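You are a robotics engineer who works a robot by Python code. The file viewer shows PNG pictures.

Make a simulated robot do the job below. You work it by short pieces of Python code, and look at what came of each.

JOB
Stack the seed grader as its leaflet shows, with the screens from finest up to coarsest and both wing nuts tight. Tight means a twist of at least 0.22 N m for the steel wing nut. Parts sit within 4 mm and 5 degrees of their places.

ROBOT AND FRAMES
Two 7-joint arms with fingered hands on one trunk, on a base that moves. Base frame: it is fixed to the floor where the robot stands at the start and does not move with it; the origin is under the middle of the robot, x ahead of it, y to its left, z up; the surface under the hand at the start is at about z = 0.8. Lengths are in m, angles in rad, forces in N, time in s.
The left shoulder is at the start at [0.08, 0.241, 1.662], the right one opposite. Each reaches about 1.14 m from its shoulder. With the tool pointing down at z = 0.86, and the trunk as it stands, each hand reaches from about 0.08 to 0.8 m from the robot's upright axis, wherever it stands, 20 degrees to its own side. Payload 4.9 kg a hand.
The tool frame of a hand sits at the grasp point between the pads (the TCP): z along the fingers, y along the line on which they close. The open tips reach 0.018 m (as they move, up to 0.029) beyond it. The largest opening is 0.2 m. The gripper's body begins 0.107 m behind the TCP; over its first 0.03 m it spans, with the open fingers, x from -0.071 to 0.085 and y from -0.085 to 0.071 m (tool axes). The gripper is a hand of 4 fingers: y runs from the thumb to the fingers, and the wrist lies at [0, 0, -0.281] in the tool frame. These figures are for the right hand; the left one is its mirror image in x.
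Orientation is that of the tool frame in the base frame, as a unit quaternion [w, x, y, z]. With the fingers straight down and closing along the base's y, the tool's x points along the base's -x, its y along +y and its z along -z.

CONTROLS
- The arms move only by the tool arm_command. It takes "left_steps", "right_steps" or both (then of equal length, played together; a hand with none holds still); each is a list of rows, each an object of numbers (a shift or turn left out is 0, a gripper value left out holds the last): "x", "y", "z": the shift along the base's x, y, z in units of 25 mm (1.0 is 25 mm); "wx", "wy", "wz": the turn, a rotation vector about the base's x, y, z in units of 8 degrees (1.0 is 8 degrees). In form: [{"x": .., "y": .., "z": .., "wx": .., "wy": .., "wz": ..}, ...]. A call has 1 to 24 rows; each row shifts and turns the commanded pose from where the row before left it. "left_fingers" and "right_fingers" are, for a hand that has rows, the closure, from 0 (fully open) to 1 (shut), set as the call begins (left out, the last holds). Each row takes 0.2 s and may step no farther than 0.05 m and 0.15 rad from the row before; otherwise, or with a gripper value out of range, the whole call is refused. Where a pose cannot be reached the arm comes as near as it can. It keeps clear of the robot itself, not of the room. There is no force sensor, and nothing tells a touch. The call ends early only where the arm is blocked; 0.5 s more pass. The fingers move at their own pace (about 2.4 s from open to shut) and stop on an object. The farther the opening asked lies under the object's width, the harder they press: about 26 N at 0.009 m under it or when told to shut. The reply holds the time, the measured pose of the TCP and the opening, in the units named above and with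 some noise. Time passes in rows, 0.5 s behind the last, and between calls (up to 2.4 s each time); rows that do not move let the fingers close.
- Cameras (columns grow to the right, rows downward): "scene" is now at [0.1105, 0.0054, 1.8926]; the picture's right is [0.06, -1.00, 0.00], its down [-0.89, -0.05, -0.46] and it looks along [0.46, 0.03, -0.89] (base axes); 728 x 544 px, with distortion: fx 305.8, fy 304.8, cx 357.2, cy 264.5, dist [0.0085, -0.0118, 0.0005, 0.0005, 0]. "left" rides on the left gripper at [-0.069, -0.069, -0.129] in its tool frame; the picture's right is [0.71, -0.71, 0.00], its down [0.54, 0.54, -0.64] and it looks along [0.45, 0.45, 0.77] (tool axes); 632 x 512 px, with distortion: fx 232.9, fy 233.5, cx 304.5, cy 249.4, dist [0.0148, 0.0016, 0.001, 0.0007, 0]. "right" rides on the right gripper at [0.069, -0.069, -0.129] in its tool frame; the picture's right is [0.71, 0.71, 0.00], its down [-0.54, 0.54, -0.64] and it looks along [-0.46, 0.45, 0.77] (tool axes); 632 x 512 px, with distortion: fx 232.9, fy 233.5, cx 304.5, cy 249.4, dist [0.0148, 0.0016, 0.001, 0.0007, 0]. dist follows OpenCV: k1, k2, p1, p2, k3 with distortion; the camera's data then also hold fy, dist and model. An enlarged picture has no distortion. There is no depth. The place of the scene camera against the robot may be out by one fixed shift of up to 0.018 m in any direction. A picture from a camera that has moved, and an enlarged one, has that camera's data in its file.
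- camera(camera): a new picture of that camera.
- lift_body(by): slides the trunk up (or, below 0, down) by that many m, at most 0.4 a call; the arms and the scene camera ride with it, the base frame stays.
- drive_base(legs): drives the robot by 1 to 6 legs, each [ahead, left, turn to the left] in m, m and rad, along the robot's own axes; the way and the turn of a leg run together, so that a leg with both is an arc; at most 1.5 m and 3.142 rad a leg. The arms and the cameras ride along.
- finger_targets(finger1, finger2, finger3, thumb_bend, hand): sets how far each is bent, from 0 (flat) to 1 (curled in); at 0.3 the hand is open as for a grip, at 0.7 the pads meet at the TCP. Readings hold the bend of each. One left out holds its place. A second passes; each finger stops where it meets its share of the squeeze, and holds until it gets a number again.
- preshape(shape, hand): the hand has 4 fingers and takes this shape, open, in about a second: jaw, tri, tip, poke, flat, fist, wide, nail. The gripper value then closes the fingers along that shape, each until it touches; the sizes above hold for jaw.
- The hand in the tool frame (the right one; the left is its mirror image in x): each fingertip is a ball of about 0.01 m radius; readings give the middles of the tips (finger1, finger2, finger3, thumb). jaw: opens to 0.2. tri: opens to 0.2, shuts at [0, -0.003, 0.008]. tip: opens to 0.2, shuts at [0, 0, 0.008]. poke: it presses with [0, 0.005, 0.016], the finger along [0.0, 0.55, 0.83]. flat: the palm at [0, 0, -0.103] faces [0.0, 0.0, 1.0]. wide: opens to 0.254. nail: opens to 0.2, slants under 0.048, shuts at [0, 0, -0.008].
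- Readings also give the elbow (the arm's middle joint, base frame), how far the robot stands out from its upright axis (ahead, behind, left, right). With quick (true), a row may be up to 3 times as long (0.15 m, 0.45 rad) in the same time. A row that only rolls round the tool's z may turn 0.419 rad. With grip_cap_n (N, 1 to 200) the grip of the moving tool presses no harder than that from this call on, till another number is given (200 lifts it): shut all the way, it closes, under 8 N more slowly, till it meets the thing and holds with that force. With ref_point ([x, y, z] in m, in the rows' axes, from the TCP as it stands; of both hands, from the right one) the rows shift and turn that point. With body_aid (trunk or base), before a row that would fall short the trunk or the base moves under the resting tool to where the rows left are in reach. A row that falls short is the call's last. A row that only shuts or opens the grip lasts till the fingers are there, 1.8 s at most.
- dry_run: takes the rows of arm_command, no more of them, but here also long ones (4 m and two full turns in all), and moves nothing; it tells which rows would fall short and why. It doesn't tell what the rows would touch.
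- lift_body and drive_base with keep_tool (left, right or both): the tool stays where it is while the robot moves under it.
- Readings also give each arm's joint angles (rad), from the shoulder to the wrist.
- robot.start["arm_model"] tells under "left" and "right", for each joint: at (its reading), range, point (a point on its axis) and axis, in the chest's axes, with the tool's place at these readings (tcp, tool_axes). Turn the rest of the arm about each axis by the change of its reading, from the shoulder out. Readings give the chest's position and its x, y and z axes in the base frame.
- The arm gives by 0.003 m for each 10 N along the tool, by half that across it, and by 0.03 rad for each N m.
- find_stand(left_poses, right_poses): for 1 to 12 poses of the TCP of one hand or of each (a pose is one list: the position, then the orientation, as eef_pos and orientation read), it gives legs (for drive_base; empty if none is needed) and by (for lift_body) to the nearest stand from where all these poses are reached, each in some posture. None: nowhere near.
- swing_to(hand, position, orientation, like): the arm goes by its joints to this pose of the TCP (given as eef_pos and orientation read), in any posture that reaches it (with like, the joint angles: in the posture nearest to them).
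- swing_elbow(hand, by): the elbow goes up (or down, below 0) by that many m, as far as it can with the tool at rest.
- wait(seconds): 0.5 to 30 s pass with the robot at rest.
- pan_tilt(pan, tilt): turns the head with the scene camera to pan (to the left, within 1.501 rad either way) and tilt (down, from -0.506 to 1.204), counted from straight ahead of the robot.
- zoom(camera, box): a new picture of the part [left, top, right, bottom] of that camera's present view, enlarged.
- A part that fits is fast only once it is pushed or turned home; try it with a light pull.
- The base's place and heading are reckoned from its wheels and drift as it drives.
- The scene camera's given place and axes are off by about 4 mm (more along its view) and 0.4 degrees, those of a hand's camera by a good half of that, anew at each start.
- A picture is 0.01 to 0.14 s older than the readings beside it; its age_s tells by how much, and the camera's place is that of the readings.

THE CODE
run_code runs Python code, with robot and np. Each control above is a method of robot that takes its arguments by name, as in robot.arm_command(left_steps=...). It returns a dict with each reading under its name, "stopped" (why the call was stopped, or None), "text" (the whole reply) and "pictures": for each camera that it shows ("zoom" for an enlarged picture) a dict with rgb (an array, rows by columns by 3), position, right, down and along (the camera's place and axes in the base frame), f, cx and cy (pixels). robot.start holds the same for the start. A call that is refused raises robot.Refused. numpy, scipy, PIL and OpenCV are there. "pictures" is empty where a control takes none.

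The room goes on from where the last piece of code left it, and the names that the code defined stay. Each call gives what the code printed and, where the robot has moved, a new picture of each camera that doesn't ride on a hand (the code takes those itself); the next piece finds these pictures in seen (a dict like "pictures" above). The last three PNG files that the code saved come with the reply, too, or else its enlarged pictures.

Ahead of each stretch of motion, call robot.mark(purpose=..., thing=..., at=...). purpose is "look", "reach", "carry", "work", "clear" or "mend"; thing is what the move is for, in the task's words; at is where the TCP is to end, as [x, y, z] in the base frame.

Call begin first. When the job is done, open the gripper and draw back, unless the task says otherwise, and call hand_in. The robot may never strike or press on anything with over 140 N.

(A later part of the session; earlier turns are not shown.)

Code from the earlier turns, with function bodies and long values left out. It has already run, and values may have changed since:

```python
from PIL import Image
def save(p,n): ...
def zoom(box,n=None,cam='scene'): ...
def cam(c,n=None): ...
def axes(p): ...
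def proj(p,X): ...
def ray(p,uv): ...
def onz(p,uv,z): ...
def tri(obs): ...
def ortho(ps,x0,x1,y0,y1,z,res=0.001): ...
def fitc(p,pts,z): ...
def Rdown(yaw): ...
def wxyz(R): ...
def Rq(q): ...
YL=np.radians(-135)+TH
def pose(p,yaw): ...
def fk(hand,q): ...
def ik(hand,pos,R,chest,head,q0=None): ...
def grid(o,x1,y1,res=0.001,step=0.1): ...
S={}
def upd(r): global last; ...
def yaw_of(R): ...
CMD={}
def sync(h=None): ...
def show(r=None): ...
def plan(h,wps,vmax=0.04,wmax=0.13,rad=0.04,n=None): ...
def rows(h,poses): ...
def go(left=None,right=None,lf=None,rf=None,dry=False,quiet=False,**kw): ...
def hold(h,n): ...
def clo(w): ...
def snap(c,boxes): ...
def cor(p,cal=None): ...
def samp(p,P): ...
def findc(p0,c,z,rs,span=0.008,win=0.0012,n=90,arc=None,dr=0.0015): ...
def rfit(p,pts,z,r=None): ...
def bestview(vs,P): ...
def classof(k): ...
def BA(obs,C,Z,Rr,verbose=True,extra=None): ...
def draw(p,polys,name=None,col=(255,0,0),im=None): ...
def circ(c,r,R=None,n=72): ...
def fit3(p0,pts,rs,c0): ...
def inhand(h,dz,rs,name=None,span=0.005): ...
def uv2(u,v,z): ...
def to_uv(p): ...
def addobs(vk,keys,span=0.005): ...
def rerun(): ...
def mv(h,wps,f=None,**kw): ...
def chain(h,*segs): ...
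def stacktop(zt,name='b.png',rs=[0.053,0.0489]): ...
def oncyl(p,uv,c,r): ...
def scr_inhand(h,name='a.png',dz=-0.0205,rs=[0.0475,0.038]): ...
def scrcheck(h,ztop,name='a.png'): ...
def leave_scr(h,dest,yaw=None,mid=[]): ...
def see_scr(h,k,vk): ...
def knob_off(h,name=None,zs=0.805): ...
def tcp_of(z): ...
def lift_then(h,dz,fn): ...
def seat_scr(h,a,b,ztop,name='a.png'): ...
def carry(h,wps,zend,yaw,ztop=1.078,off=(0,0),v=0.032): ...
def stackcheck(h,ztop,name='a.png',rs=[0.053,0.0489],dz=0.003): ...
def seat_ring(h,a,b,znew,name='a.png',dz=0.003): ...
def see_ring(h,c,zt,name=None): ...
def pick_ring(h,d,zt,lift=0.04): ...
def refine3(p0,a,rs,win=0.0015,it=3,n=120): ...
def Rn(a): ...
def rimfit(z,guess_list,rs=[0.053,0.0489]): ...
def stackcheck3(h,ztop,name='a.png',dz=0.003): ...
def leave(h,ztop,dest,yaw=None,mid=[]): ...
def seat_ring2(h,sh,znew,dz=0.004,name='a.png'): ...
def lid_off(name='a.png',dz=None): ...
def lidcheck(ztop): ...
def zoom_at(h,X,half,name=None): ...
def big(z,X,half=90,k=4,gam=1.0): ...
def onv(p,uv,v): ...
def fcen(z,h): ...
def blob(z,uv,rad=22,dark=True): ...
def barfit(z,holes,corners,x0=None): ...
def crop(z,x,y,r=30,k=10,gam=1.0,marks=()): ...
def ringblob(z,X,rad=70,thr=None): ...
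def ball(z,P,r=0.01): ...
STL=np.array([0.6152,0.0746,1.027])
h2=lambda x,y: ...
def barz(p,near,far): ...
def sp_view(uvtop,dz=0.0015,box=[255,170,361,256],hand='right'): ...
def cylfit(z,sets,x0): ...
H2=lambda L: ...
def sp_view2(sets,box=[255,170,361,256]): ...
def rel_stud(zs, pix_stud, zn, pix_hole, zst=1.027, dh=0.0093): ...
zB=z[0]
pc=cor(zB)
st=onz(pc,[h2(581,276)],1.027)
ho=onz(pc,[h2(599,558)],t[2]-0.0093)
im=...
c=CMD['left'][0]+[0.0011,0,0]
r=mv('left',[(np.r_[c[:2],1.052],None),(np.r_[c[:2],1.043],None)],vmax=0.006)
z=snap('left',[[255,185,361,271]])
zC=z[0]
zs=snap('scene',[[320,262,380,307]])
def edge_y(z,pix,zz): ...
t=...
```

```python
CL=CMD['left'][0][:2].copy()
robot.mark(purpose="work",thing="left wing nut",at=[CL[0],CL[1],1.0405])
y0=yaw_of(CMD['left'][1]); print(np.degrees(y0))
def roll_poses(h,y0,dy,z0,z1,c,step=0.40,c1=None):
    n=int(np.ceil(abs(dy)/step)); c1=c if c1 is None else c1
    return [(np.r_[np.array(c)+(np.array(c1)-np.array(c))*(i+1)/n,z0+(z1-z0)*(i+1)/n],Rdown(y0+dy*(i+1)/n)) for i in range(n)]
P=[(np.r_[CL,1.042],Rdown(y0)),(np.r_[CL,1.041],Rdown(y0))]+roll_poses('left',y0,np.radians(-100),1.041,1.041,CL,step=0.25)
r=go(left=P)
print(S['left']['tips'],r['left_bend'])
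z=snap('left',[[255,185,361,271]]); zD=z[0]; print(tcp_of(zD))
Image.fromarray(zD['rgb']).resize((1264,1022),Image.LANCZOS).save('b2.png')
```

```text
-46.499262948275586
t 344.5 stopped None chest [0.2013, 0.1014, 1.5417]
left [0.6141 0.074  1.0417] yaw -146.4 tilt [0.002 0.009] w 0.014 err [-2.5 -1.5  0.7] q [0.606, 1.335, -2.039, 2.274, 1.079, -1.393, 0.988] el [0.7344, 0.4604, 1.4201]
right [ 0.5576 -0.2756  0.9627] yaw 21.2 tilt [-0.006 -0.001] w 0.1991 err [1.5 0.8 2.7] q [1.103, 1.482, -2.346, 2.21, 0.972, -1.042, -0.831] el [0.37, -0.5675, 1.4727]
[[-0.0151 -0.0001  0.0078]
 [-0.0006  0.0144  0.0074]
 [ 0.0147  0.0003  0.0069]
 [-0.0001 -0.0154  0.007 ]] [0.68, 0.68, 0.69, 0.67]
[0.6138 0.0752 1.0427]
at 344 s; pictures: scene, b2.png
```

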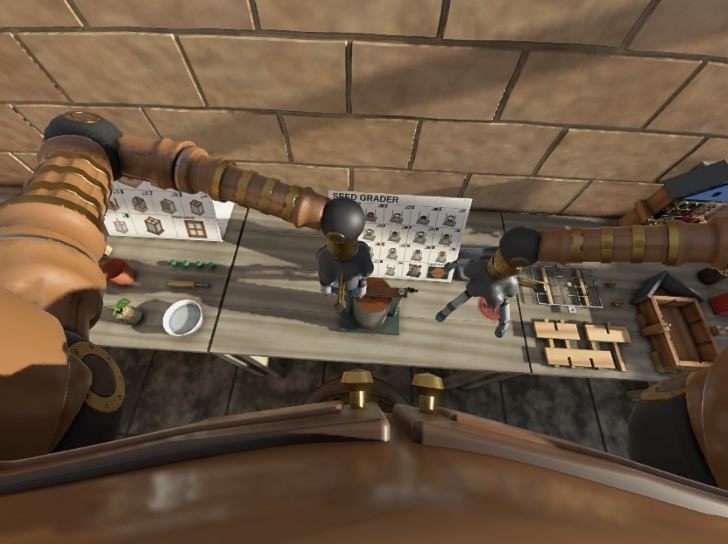

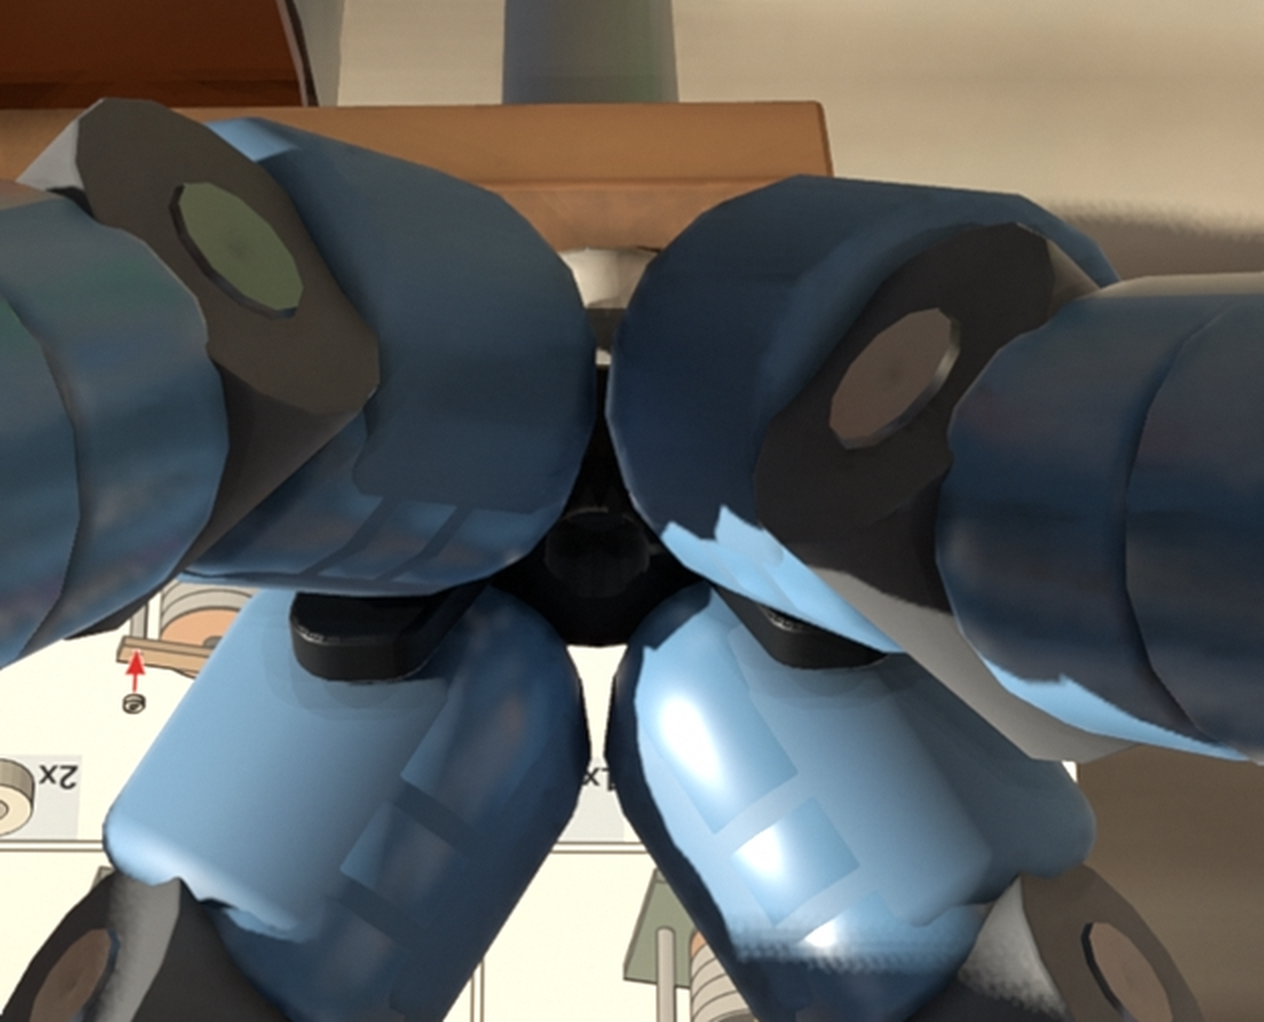

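```python
y1=y0+np.radians(-100)
P=roll_poses('left',y1,np.radians(-215),1.041,1.040,CL,step=0.33)
r=go(left=P)
print(S['left']['tips'],r['left_bend'])
print([l for l in r['text'].split('\n') if 'allow' in l])
z=snap('left',[[255,185,361,271]]); zE=z[0]; print(tcp_of(zE))
Image.fromarray(zE['rgb']).resize((1264,1022),Image.LANCZOS).save('b2.png')
```

```text
t 347.4 stopped None chest [0.2013, 0.101, 1.5442]
left [0.6146 0.075  1.0415] yaw -1.5 tilt [-0.008  0.   ] w 0.0134 err [-2.  -0.5  1.5] q [0.246, 1.829, -2.402, 2.271, 1.187, -0.777, -2.466] el [0.7633, 0.3175, 1.6269]
right [ 0.5586 -0.2764  0.9608] yaw 21.2 tilt [-0.006 -0.001] w 0.1991 err [2.5 0.  0.8] q [1.098, 1.485, -2.351, 2.208, 0.97, -1.035, -0.826] el [0.3742, -0.5638, 1.4779]
[[-0.0137 -0.0015  0.0075]
 [-0.0005  0.0147  0.007 ]
 [ 0.0133  0.0011  0.0068]
 [-0.0001 -0.0154  0.007 ]] [0.69, 0.69, 0.69, 0.67]
["left joints allow a turn about the tool's z of: [0.524, -6.283]"]
[0.616  0.0737 1.0412]
at 347 s; pictures: scene, b2.png
```

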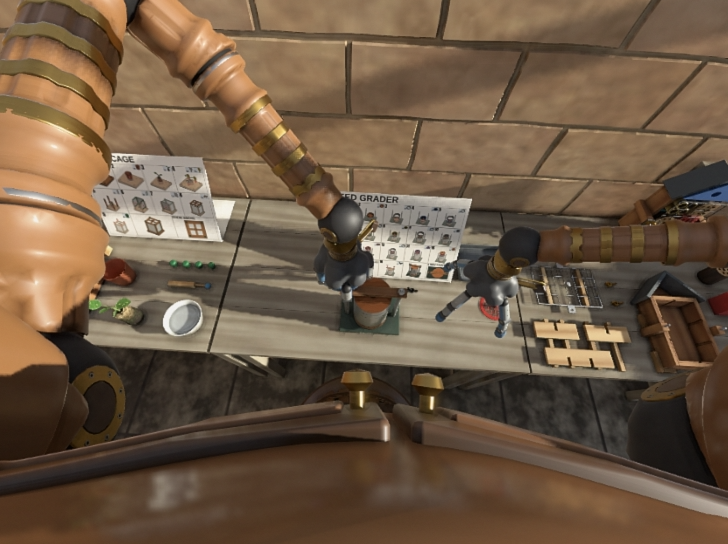

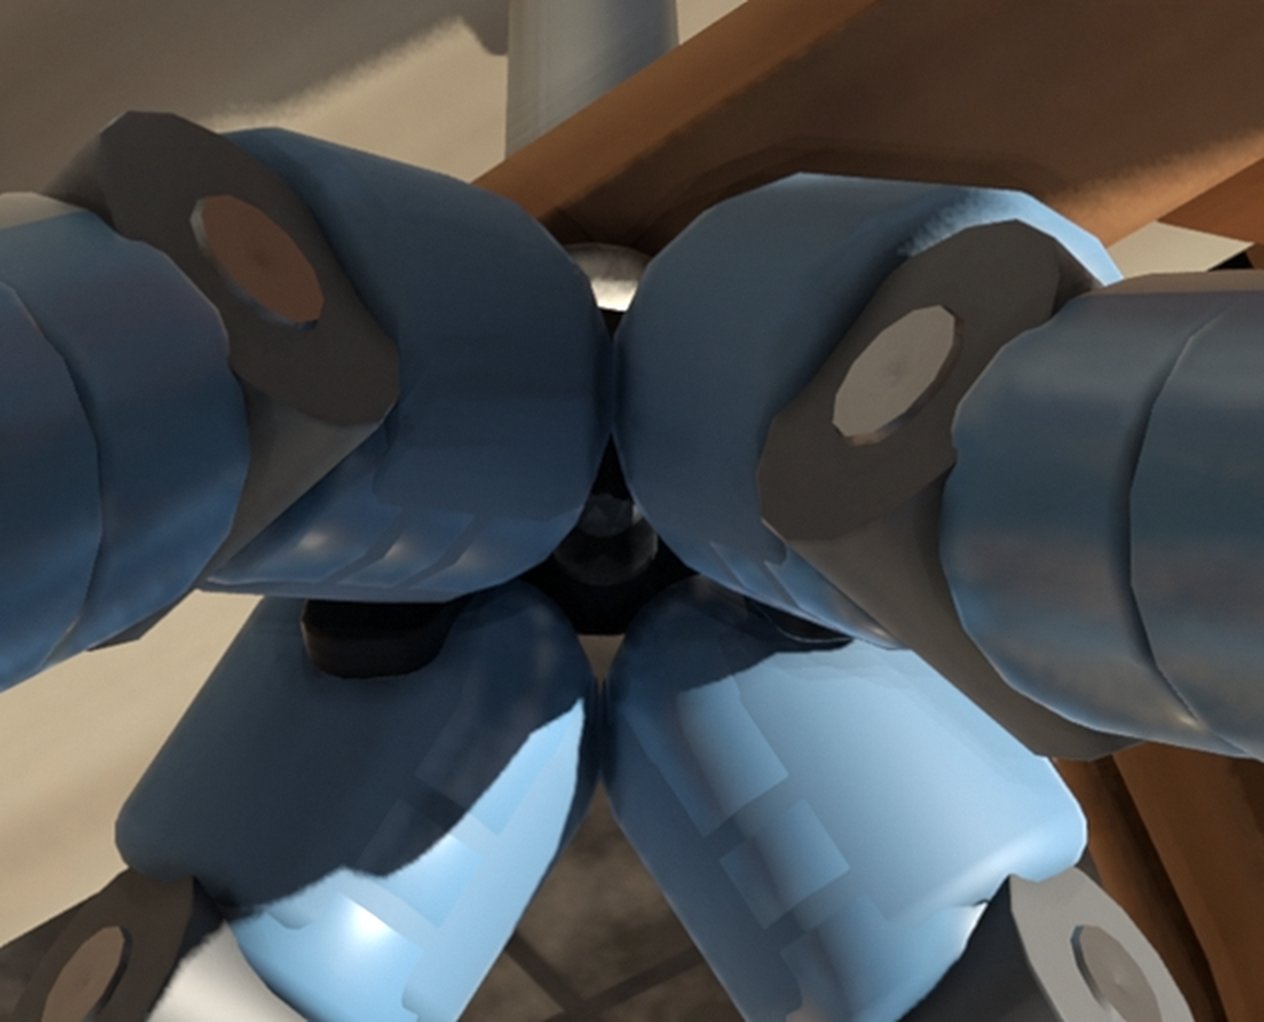

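```python
y2=y1+np.radians(-215)
robot.mark(purpose="work",thing="left wing nut",at=[CL[0],CL[1],1.040])
r=go(left=hold('left',2),lf=clo(0.056))
print(S['left']['tips'],r['left_bend'])
z=snap('left',[[255,185,361,271]]); zF=z[0]; print(tcp_of(zF))
Image.fromarray(zF['rgb']).resize((1264,1022),Image.LANCZOS).save('b2.png')
```

```text
t 349.1 stopped None chest [0.2017, 0.1015, 1.5442]
left [0.6148 0.0752 1.0411] yaw -1.3 tilt [-0.006 -0.004] w 0.0559 err [-1.8 -0.3  1.1] q [0.246, 1.827, -2.402, 2.271, 1.185, -0.777, -2.463] el [0.7625, 0.3165, 1.6231]
right [ 0.5589 -0.2759  0.9611] yaw 21.2 tilt [-0.006 -0.001] w 0.1991 err [2.8 0.5 1.1] q [1.098, 1.485, -2.351, 2.21, 0.97, -1.035, -0.826] el [0.3742, -0.5638, 1.4779]
[[-0.0381  0.0005  0.0083]
 [ 0.0003  0.0376  0.0072]
 [ 0.0372  0.0001  0.0081]
 [-0.0002 -0.0382  0.0083]] [0.59, 0.59, 0.59, 0.59]
[0.6159 0.0747 1.0418]
at 349 s; pictures: scene, b2.png
```

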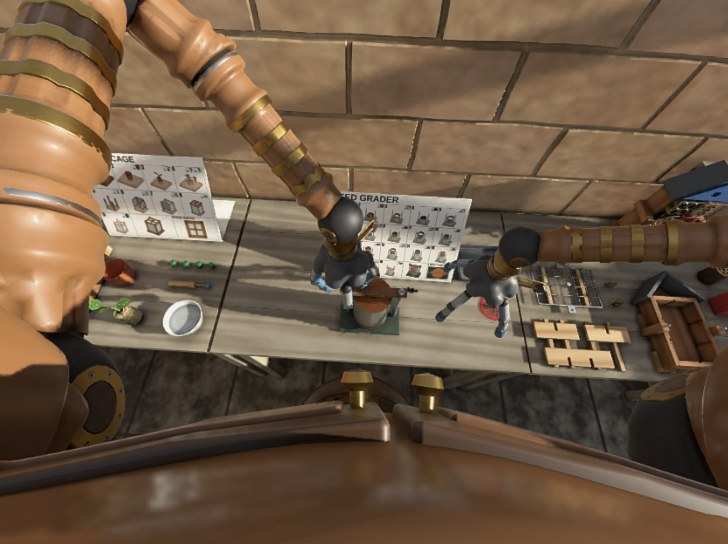

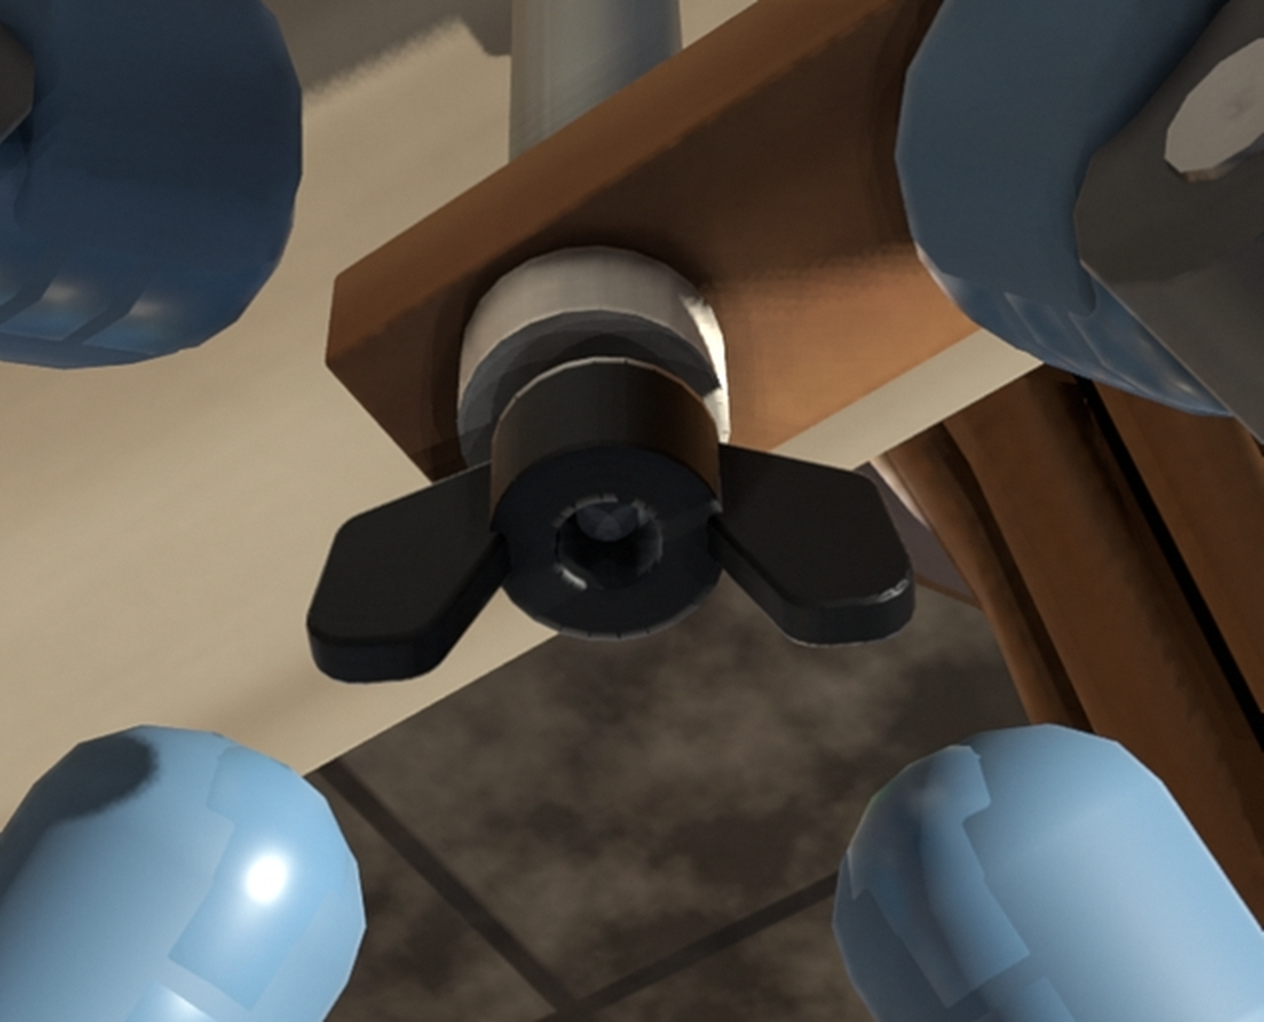

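```python
def wing_ang(z,pl,pr,ztop):
    a,b=onz(cor(z),[h2(*pl),h2(*pr)],ztop); d=b-a
    return np.degrees(np.arctan2(d[1],d[0]))%180, np.linalg.norm(d)
print(wing_ang(zF,(370,661),(850,622),1.038), np.degrees(np.arctan2(*cor(zF)['right'][1::-1]))%180)
y3=y2+np.radians(270)
P=roll_poses('left',y2,np.radians(270),1.040,1.040,CL,step=0.41)
r=go(left=P)
print([l for l in r['text'].split('\n') if 'allow' in l])
z=snap('left',[[255,185,361,271]]); zG=z[0]; print(tcp_of(zG))
Image.fromarray(zG['rgb']).resize((1264,1022),Image.LANCZOS).save('b2.png')
```

```text
(np.float64(49.280931930767025), np.float64(0.02966419596971384)) 43.7953820362261
t 352.0 stopped None chest [0.2013, 0.1013, 1.5422]
left [0.6127 0.0758 1.0405] yaw -91.3 tilt [-0.004  0.007] w 0.0559 err [-3.9  0.3  0.5] q [0.756, 1.004, -1.899, 2.267, 0.939, -1.714, 1.744] el [0.6561, 0.4842, 1.2891]
right [ 0.5587 -0.2759  0.9613] yaw 21.2 tilt [-0.006 -0.001] w 0.1991 err [2.6 0.5 1.3] q [1.1, 1.487, -2.349, 2.21, 0.974, -1.037, -0.829] el [0.3734, -0.5642, 1.4764]
["left joints allow a turn about the tool's z of: [5.236, -1.571]"]
[0.6134 0.0742 1.0414]
at 352 s; pictures: scene, b2.png
```

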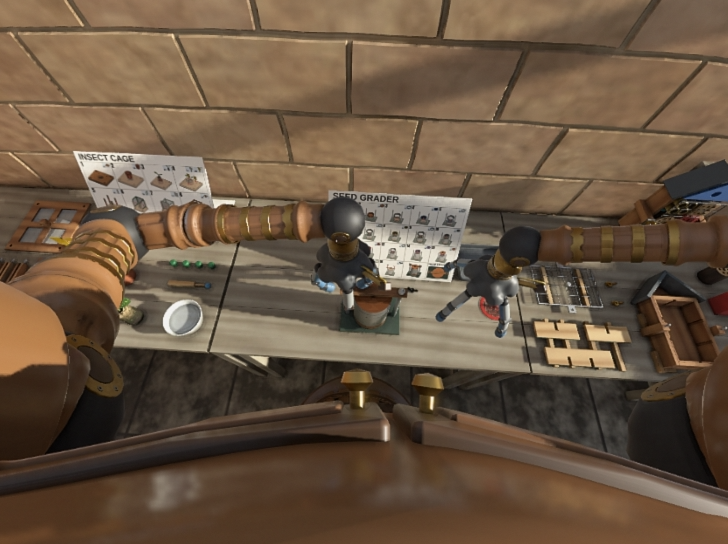

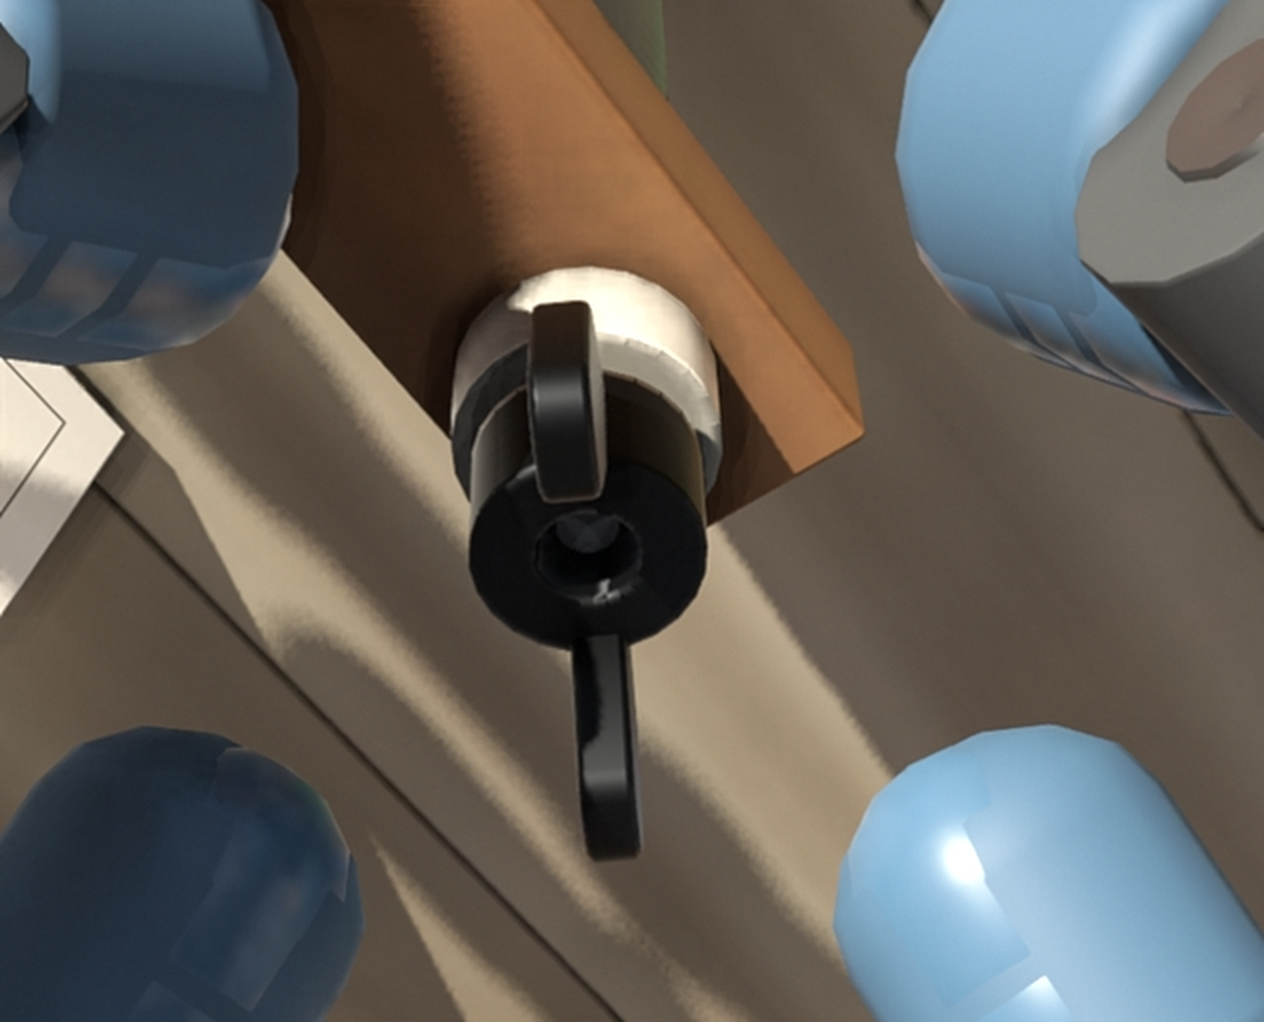

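```python
P=[(np.r_[CL+[0.0006,0],1.0385],Rdown(y3)),(np.r_[CL+[0.0006,0],1.0375],Rdown(y3)),(np.r_[CL+[0.0006,0],1.0375],Rdown(y3))]+roll_poses('left',y3,np.radians(-270),1.0375,1.036,CL+[0.0006,0],step=0.37,c1=CL)
r=go(left=P,lf=clo(0.018),grip_cap_n=15)
y4=y3-np.radians(270)
print(S['left']['tips'],r['left_bend'])
z=snap('left',[[255,185,361,271]]); zH=z[0]; print(tcp_of(zH))
Image.fromarray(zH['rgb']).resize((1264,1022),Image.LANCZOS).save('b2.png')
```

```text
t 355.7 stopped None chest [0.2013, 0.1012, 1.5436]
left [0.6145 0.0753 1.0372] yaw -1.5 tilt [-0.    -0.002] w 0.0221 err [-2.1 -0.2  1.2] q [0.234, 1.824, -2.414, 2.265, 1.166, -0.773, -2.447] el [0.7666, 0.313, 1.6275]
right [ 0.5588 -0.2761  0.9611] yaw 21.2 tilt [-0.006 -0.001] w 0.1991 err [2.7 0.3 1.1] q [1.1, 1.482, -2.351, 2.206, 0.969, -1.037, -0.827] el [0.3722, -0.5661, 1.4767]
[[-0.0149  0.0008  0.0051]
 [ 0.0001  0.0134  0.0038]
 [ 0.0144 -0.0014  0.0049]
 [ 0.0004 -0.0135  0.0048]] [0.7, 0.7, 0.7, 0.66]
[0.6152 0.0742 1.0386]
at 356 s; pictures: scene, b2.png
```

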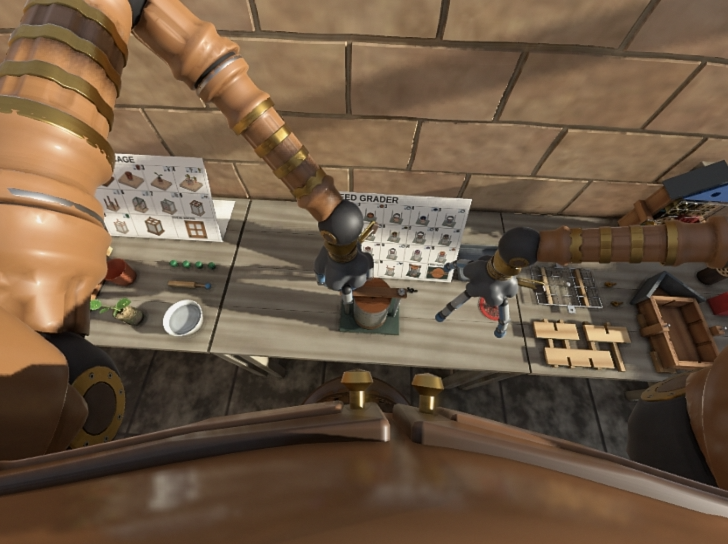

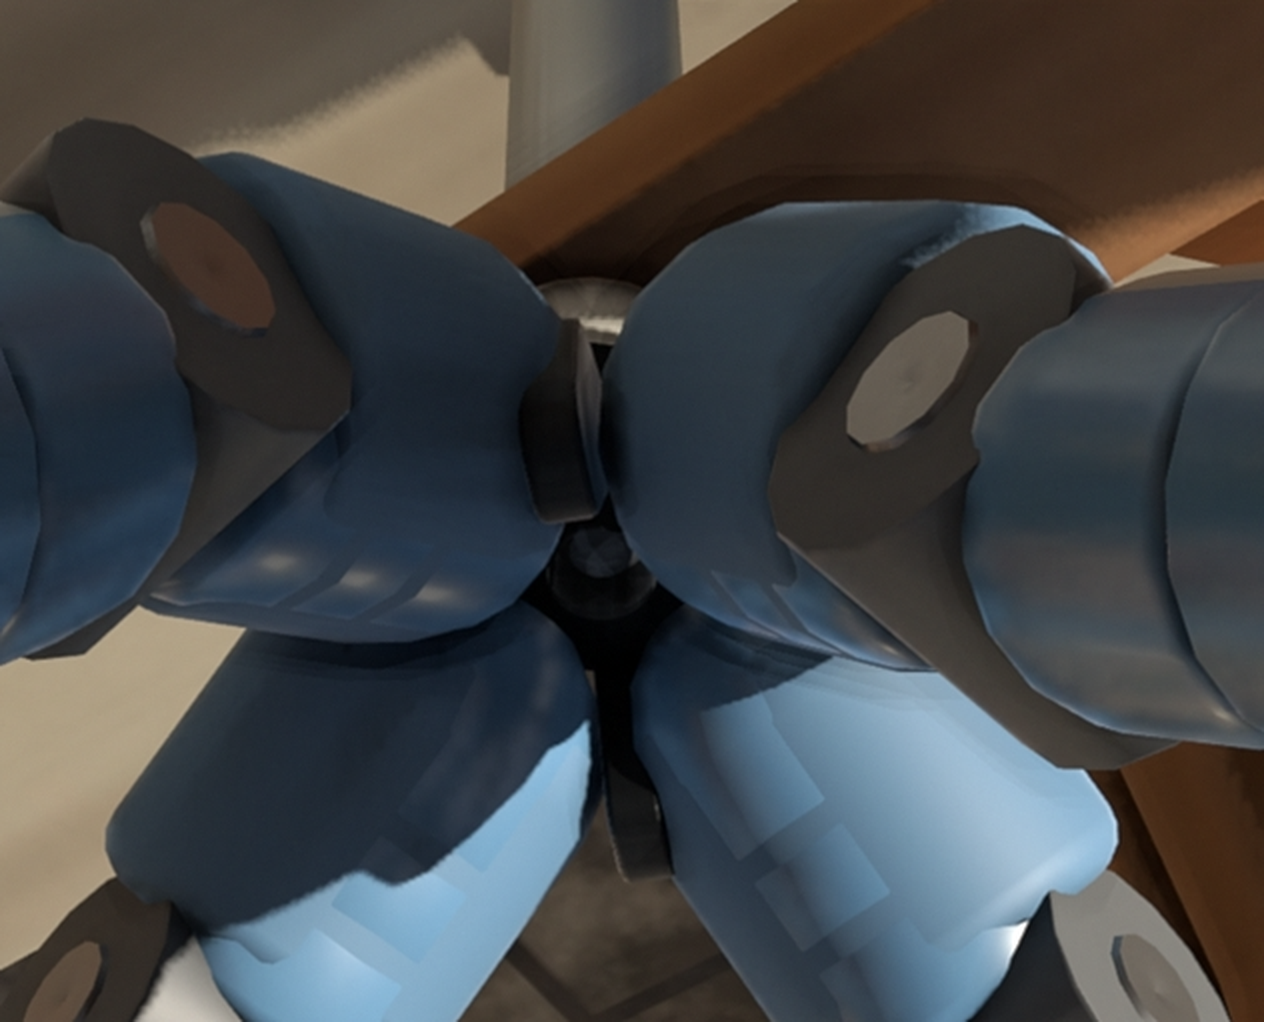

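```python
r=go(left=hold('left',2),lf=clo(0.056))
z=snap('left',[[255,185,361,271]]); zI=z[0]; print(tcp_of(zI))
def hub(z,box=(200,110,400,350),k=4,g=0.55):
    a=z['rgb'][box[1]:box[3],box[0]:box[2]].astype(float)/255
    return Image.fromarray((a**g*255).astype(np.uint8)).resize(((box[2]-box[0])*k,(box[3]-box[1])*k),Image.LANCZOS)
def side(ims,name):
    W=sum(i.width for i in ims); o=Image.new('RGB',(W,ims[0].height)); x=0
    for i in ims: o.paste(i,(x,0)); x+=i.width
    o.save(name)
side([hub(q,(230,110,380,350)) for q in (zF,zG,zI)],'cmp.png')
```

```text
t 357.2 stopped None chest [0.2018, 0.1015, 1.5436]
left [0.6142 0.0733 1.0357] yaw -1.1 tilt [-0.002  0.   ] w 0.0564 err [-2.4 -2.2 -0.3] q [0.236, 1.82, -2.412, 2.265, 1.166, -0.775, -2.442] el [0.7617, 0.3104, 1.6258]
right [ 0.5589 -0.2759  0.9611] yaw 21.2 tilt [-0.006 -0.001] w 0.1991 err [2.8 0.5 1.1] q [1.1, 1.482, -2.351, 2.208, 0.969, -1.037, -0.827] el [0.3735, -0.5656, 1.4761]
[0.614  0.0758 1.0386]
at 357 s; pictures: scene, cmp.png
```

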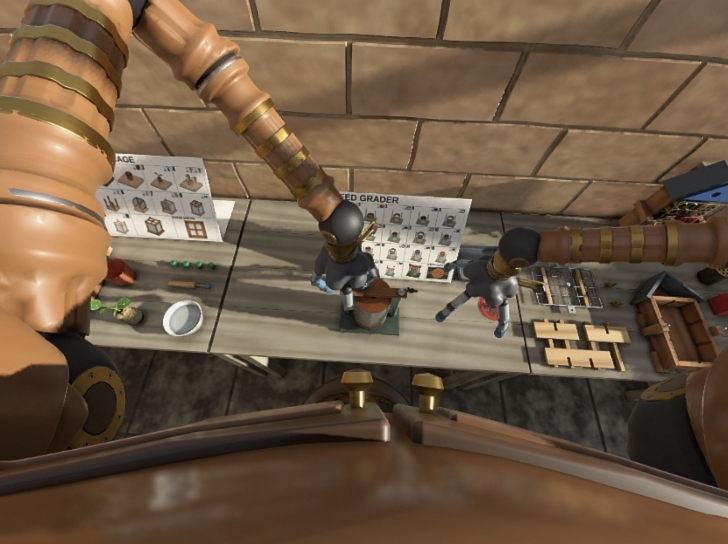

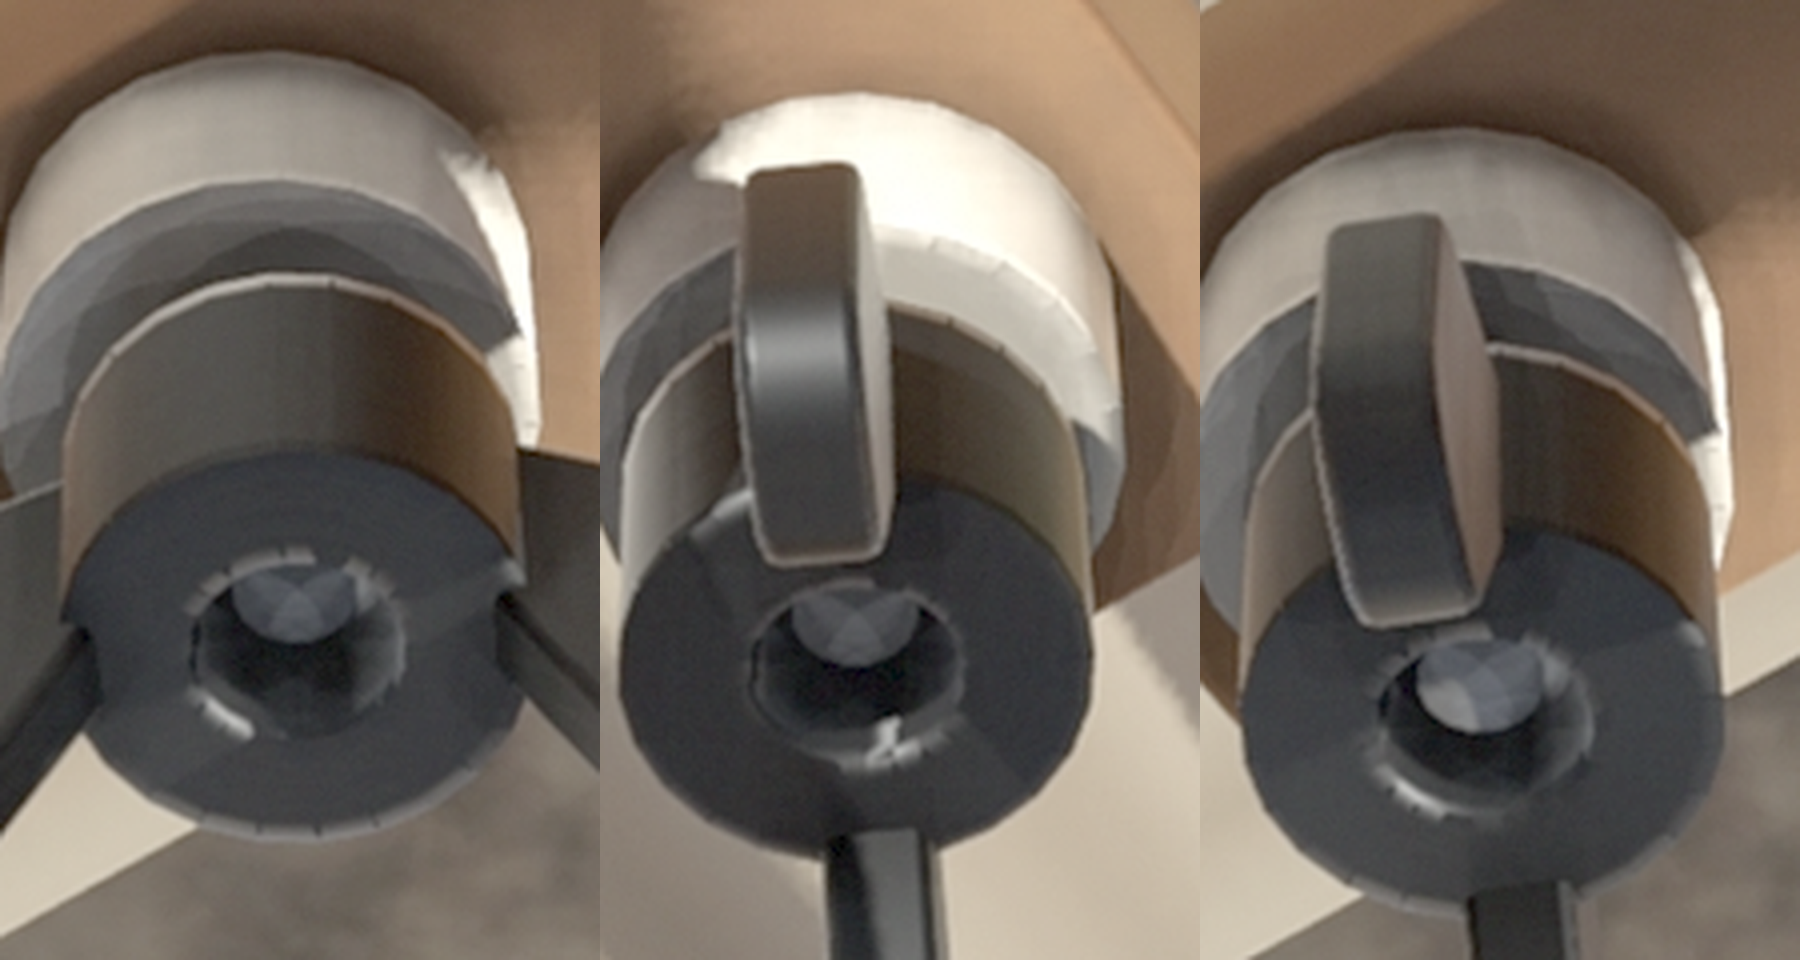

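```python
def p4(x,y,off=0): return ((x-off+0.5)/4-0.5+230,(y+0.5)/4-0.5+110)
for nm,q,px,zt in (('F',zF,p4(297,648),1.0297),('G',zG,p4(856,672,600),1.0297),('I',zI,p4(1483,725,1200),1.029)):
    t=tcp_of(q); X=onz(cor(q),[px],zt)
    Rq_={'F':Rdown(y2),'G':Rdown(y3),'I':Rdown(y4)}[nm]
    fc=t+(Rq_*Rdown(YL).inv()).apply([0.0012,-0.0014,0])
    print(nm,X,(X-fc)[:2]*1000, t)
Image.fromarray(zI['rgb']).resize((1264,1022),Image.LANCZOS).save('b2.png')
print(Rdown(y3).as_matrix())
```

```text
F [0.615  0.0765 1.0297] [-0.6921 -0.0061] [0.6159 0.0747 1.0418]
G [0.6166 0.0746 1.0297] [1.308  0.1758] [0.6134 0.0742 1.0414]
I [0.6128 0.0788 1.029 ] [-1.1046  1.1777] [0.614  0.0758 1.0386]
[[ 0.0262  0.9997  0.    ]
 [ 0.9997 -0.0262  0.    ]
 [ 0.      0.     -1.    ]]
at 357 s; pictures: b2.png
```

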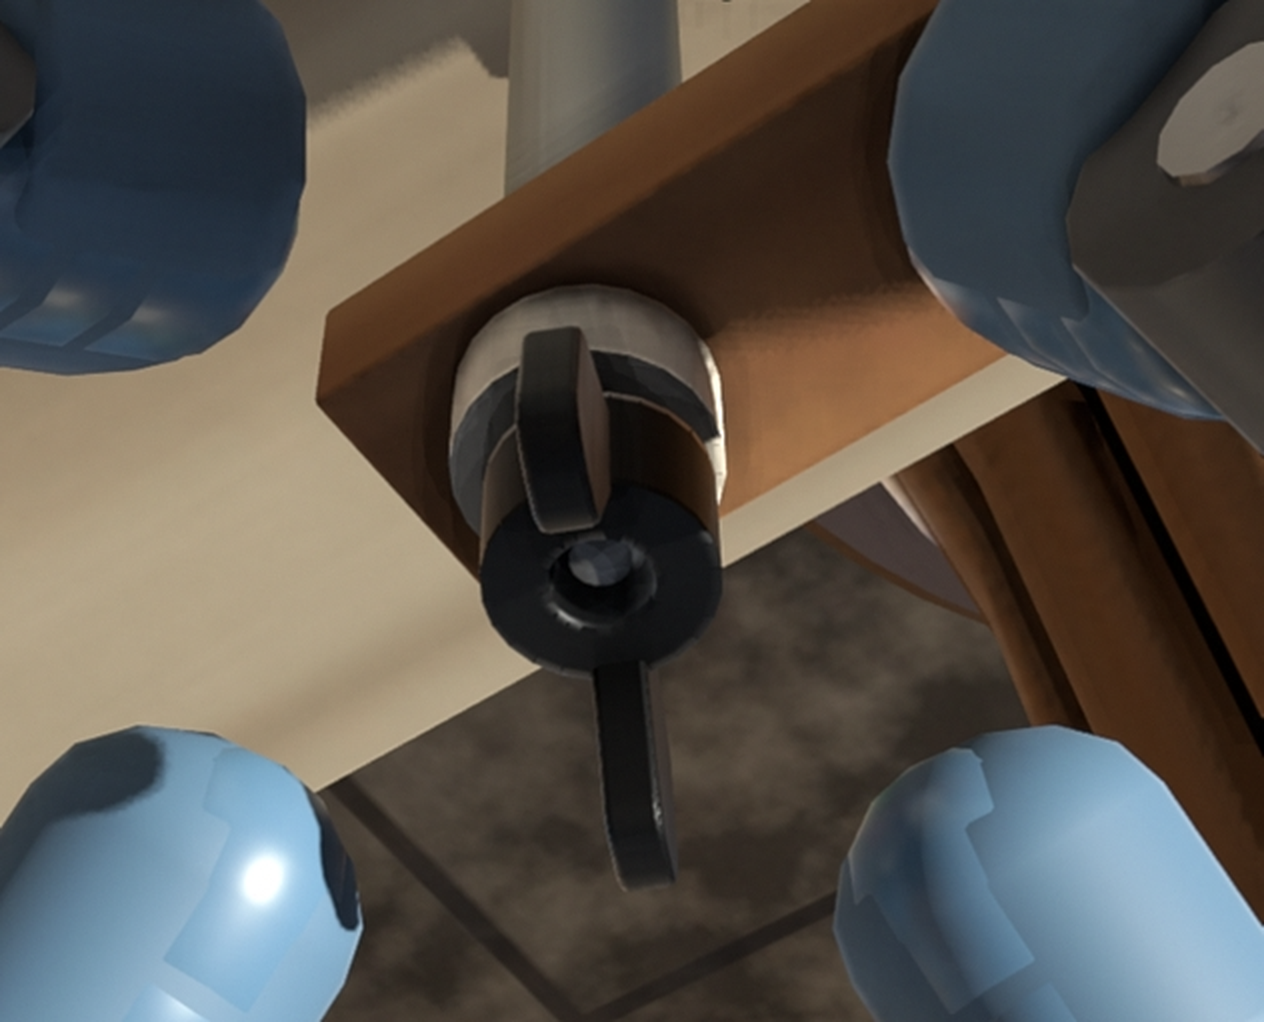

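```python
wa,_=wing_ang(zI,(557,435),(647,866),1.036); print('wing',wa)
def spin_poses(h,c,yaw,tip_tool,th0,dth,z0,z1,rho=0.0215,step=np.radians(22.5),r_in=None):
    R=Rdown(yaw); off=R.apply(tip_tool)[:2]; n=int(np.ceil(abs(dth)/step)); out=[]
    for i in range(1,n+1):
        th=th0+dth*i/n
        out.append((np.r_[c+rho*np.array([np.cos(th),np.sin(th)])-off,z0+(z1-z0)*i/n],R))
    return out
W=0.070; tip=np.array([0,W/2+0.01,0])
Pb=roll_poses('left',y4,np.radians(270),1.036,1.036,CL,step=0.41)
y5=y4+np.radians(270); R5=Rdown(y5); off=R5.apply(tip)[:2]; print(off)
th_w=np.radians(wa-180)          # wing ahead of the finger
th0=th_w+np.radians(55)
e=lambda th: np.array([np.cos(th),np.sin(th)])
Pin=[(np.r_[CL+0.034*e(th0+0.0)-off,1.036],R5),(np.r_[CL+0.024*e(th0)-off,1.036],R5)]
DTH=-(np.radians(55-36)+np.radians(630))
Ps=spin_poses('left',CL,y5,tip,th0,DTH,1.036,1.0345)
print(len(Pb),len(Pin),len(Ps),np.degrees(th0))
robot.mark(purpose="work",thing="left wing nut",at=Ps[-1][0].tolist())
r=go(left=Pb,lf=clo(W),quiet=True)
z=snap('left',[[235,169,381,287]])
show(); print(S['left']['tips'])
```

```text
wing 143.27607624464176
[ 0.045  -0.0012]
12 2 29 18.27607624464176
t 360.2 stopped None chest [0.2017, 0.1023, 1.543]
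left [0.6138 0.0734 1.0361] yaw -91.1 tilt [-0.008  0.003] w 0.0713 err [-2.8 -2.1  0.1] q [0.763, 0.995, -1.902, 2.26, 0.934, -1.709, 1.735] el [0.6548, 0.4869, 1.2875]
right [ 0.559  -0.2761  0.961 ] yaw 21.2 tilt [-0.006 -0.001] w 0.1991 err [2.9 0.3 1. ] q [1.1, 1.485, -2.349, 2.208, 0.972, -1.037, -0.829] el [0.3724, -0.5677, 1.4744]
[[-0.0446  0.0007  0.0081]
 [-0.0002  0.0431  0.008 ]
 [ 0.0458 -0.0001  0.0079]
 [ 0.0007 -0.045   0.008 ]]
at 360 s; pictures: scene, 599_zoom.png
```

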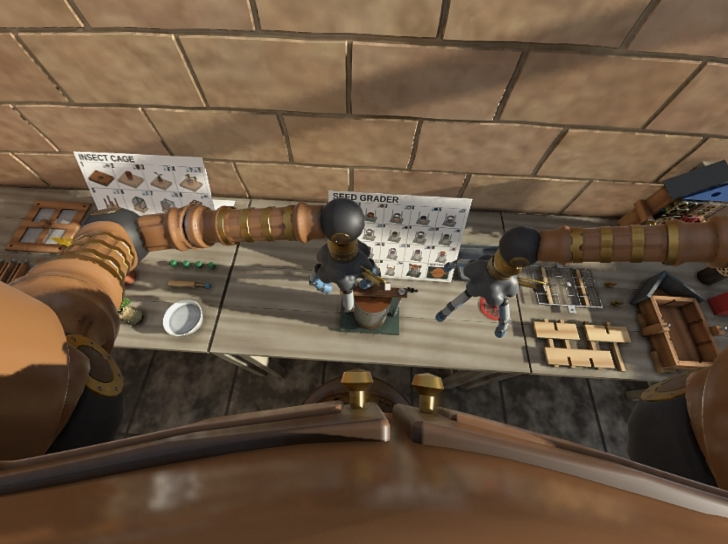

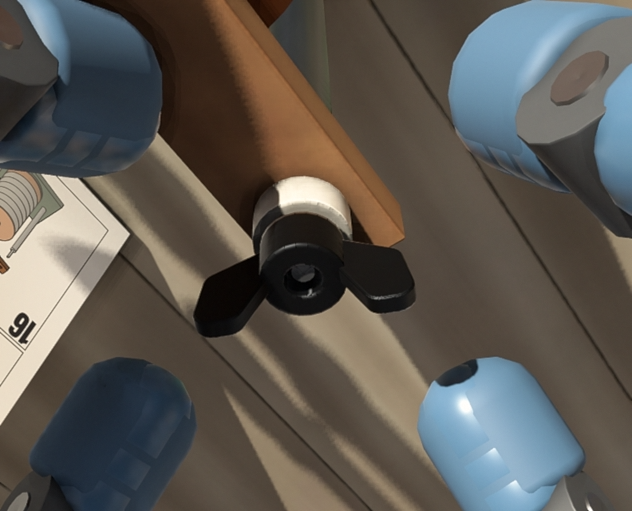

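```python
r=go(left=Pin+Ps[:22])
print(S['left']['tips'])
zJ=zoom_at('left',np.r_[STL[:2],1.028],53)
Image.fromarray(zJ['rgb']).resize((1264,1022),Image.LANCZOS).save('b2.png')
print('finger angle',np.degrees(th0+DTH*22/29)%360)
```

```text
t 365.4 stopped None chest [0.2005, 0.1018, 1.5415]
left [0.5621 0.0566 1.0349] yaw -91.3 tilt [-0.006  0.003] w 0.0714 err [-0.7 -0.4  0. ] q [0.696, 0.951, -1.946, 2.316, 0.881, -1.749, 1.857] el [0.6534, 0.4623, 1.2717]
right [ 0.557  -0.2772  0.9627] yaw 21.2 tilt [-0.006 -0.001] w 0.1991 err [ 0.9 -0.8  2.7] q [1.1, 1.485, -2.349, 2.208, 0.972, -1.037, -0.829] el [0.3724, -0.5677, 1.4744]
[[-0.0446  0.0007  0.0081]
 [-0.0003  0.0478  0.0092]
 [ 0.0458 -0.0001  0.0079]
 [ 0.0007 -0.045   0.008 ]]
finger angle 245.9312486584348
at 365 s; pictures: scene, b2.png
```

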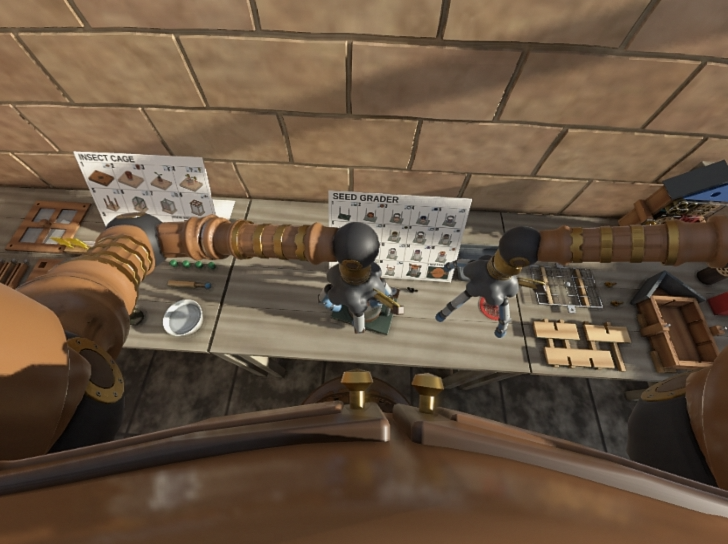

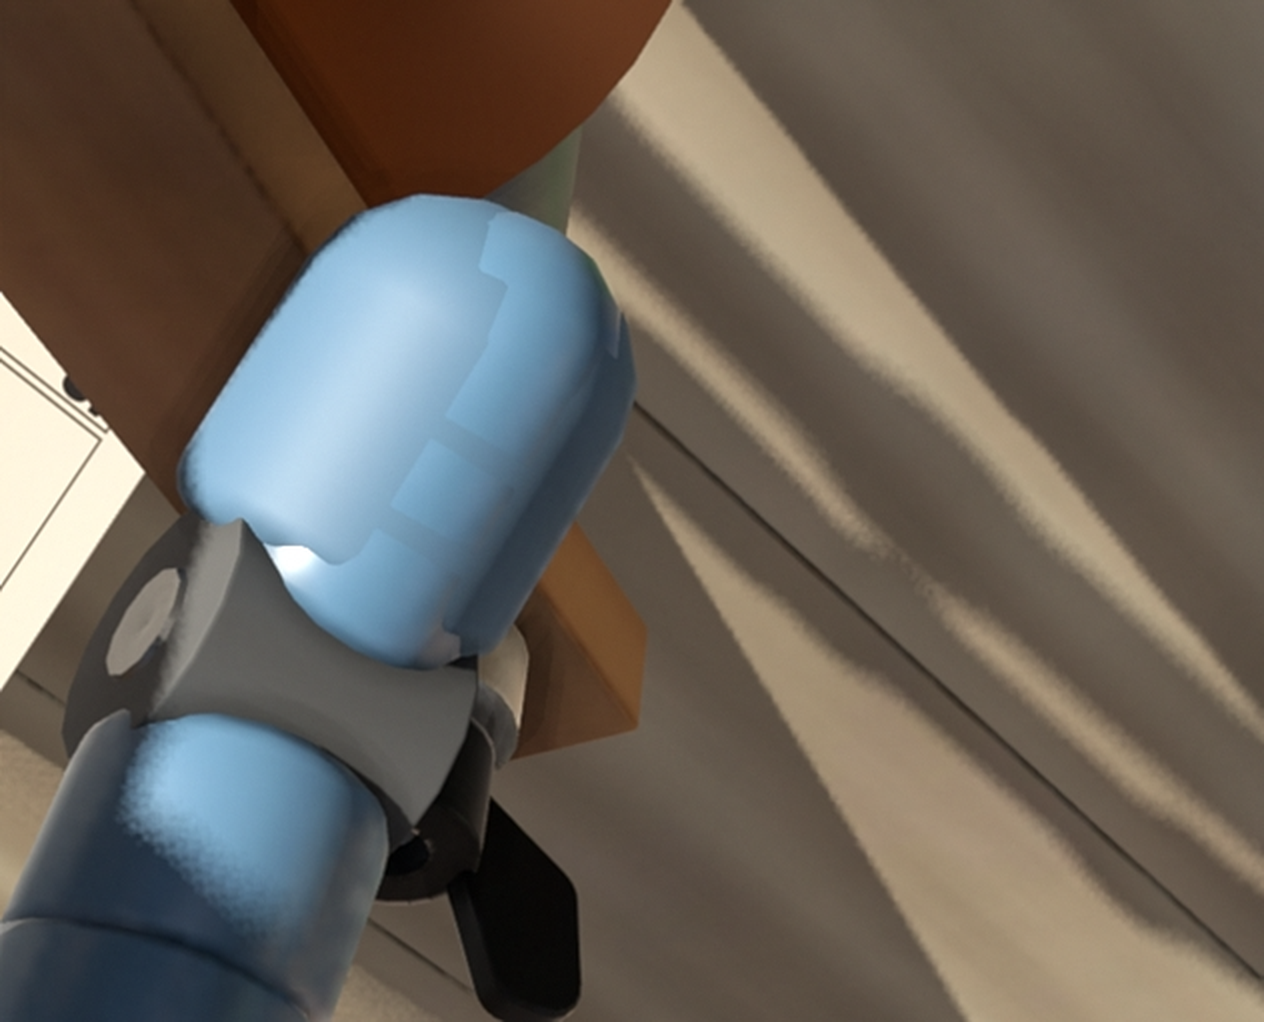

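```python
pc=cor(zJ); t=tcp_of(zJ)
T=t+S['left']['R'].apply(S['left']['tips'][1]); print('tip',T, 'rel stud',(T[:2]-STL[:2])*1000)
hb=onz(pc,[h2(385,850)],1.028); print('hub',hb)
wt=onz(pc,[h2(530,1000)],1.035); print('wing',wt,np.degrees(np.arctan2(*(wt-hb)[1::-1])))
im=draw(zJ,[ball(zJ,T),circ(np.r_[STL[:2],1.028],0.0074),circ(np.r_[STL[:2],1.0175],0.009)])
Image.fromarray(im).resize((1264,1022),Image.LANCZOS).save('b2.png')
p=cam('left','l.png')
zs=snap('scene',[[320,255,420,330]]); save(zs[0],'sc.png')
```

```text
tip [0.6081 0.0557 1.0269] rel stud [ -7.1116 -18.8592]
hub [0.66   0.0842 1.028 ]
wing [0.66   0.1003 1.035 ] 89.93035090835055
at 365 s; pictures: b2.png, l.png, sc.png
```

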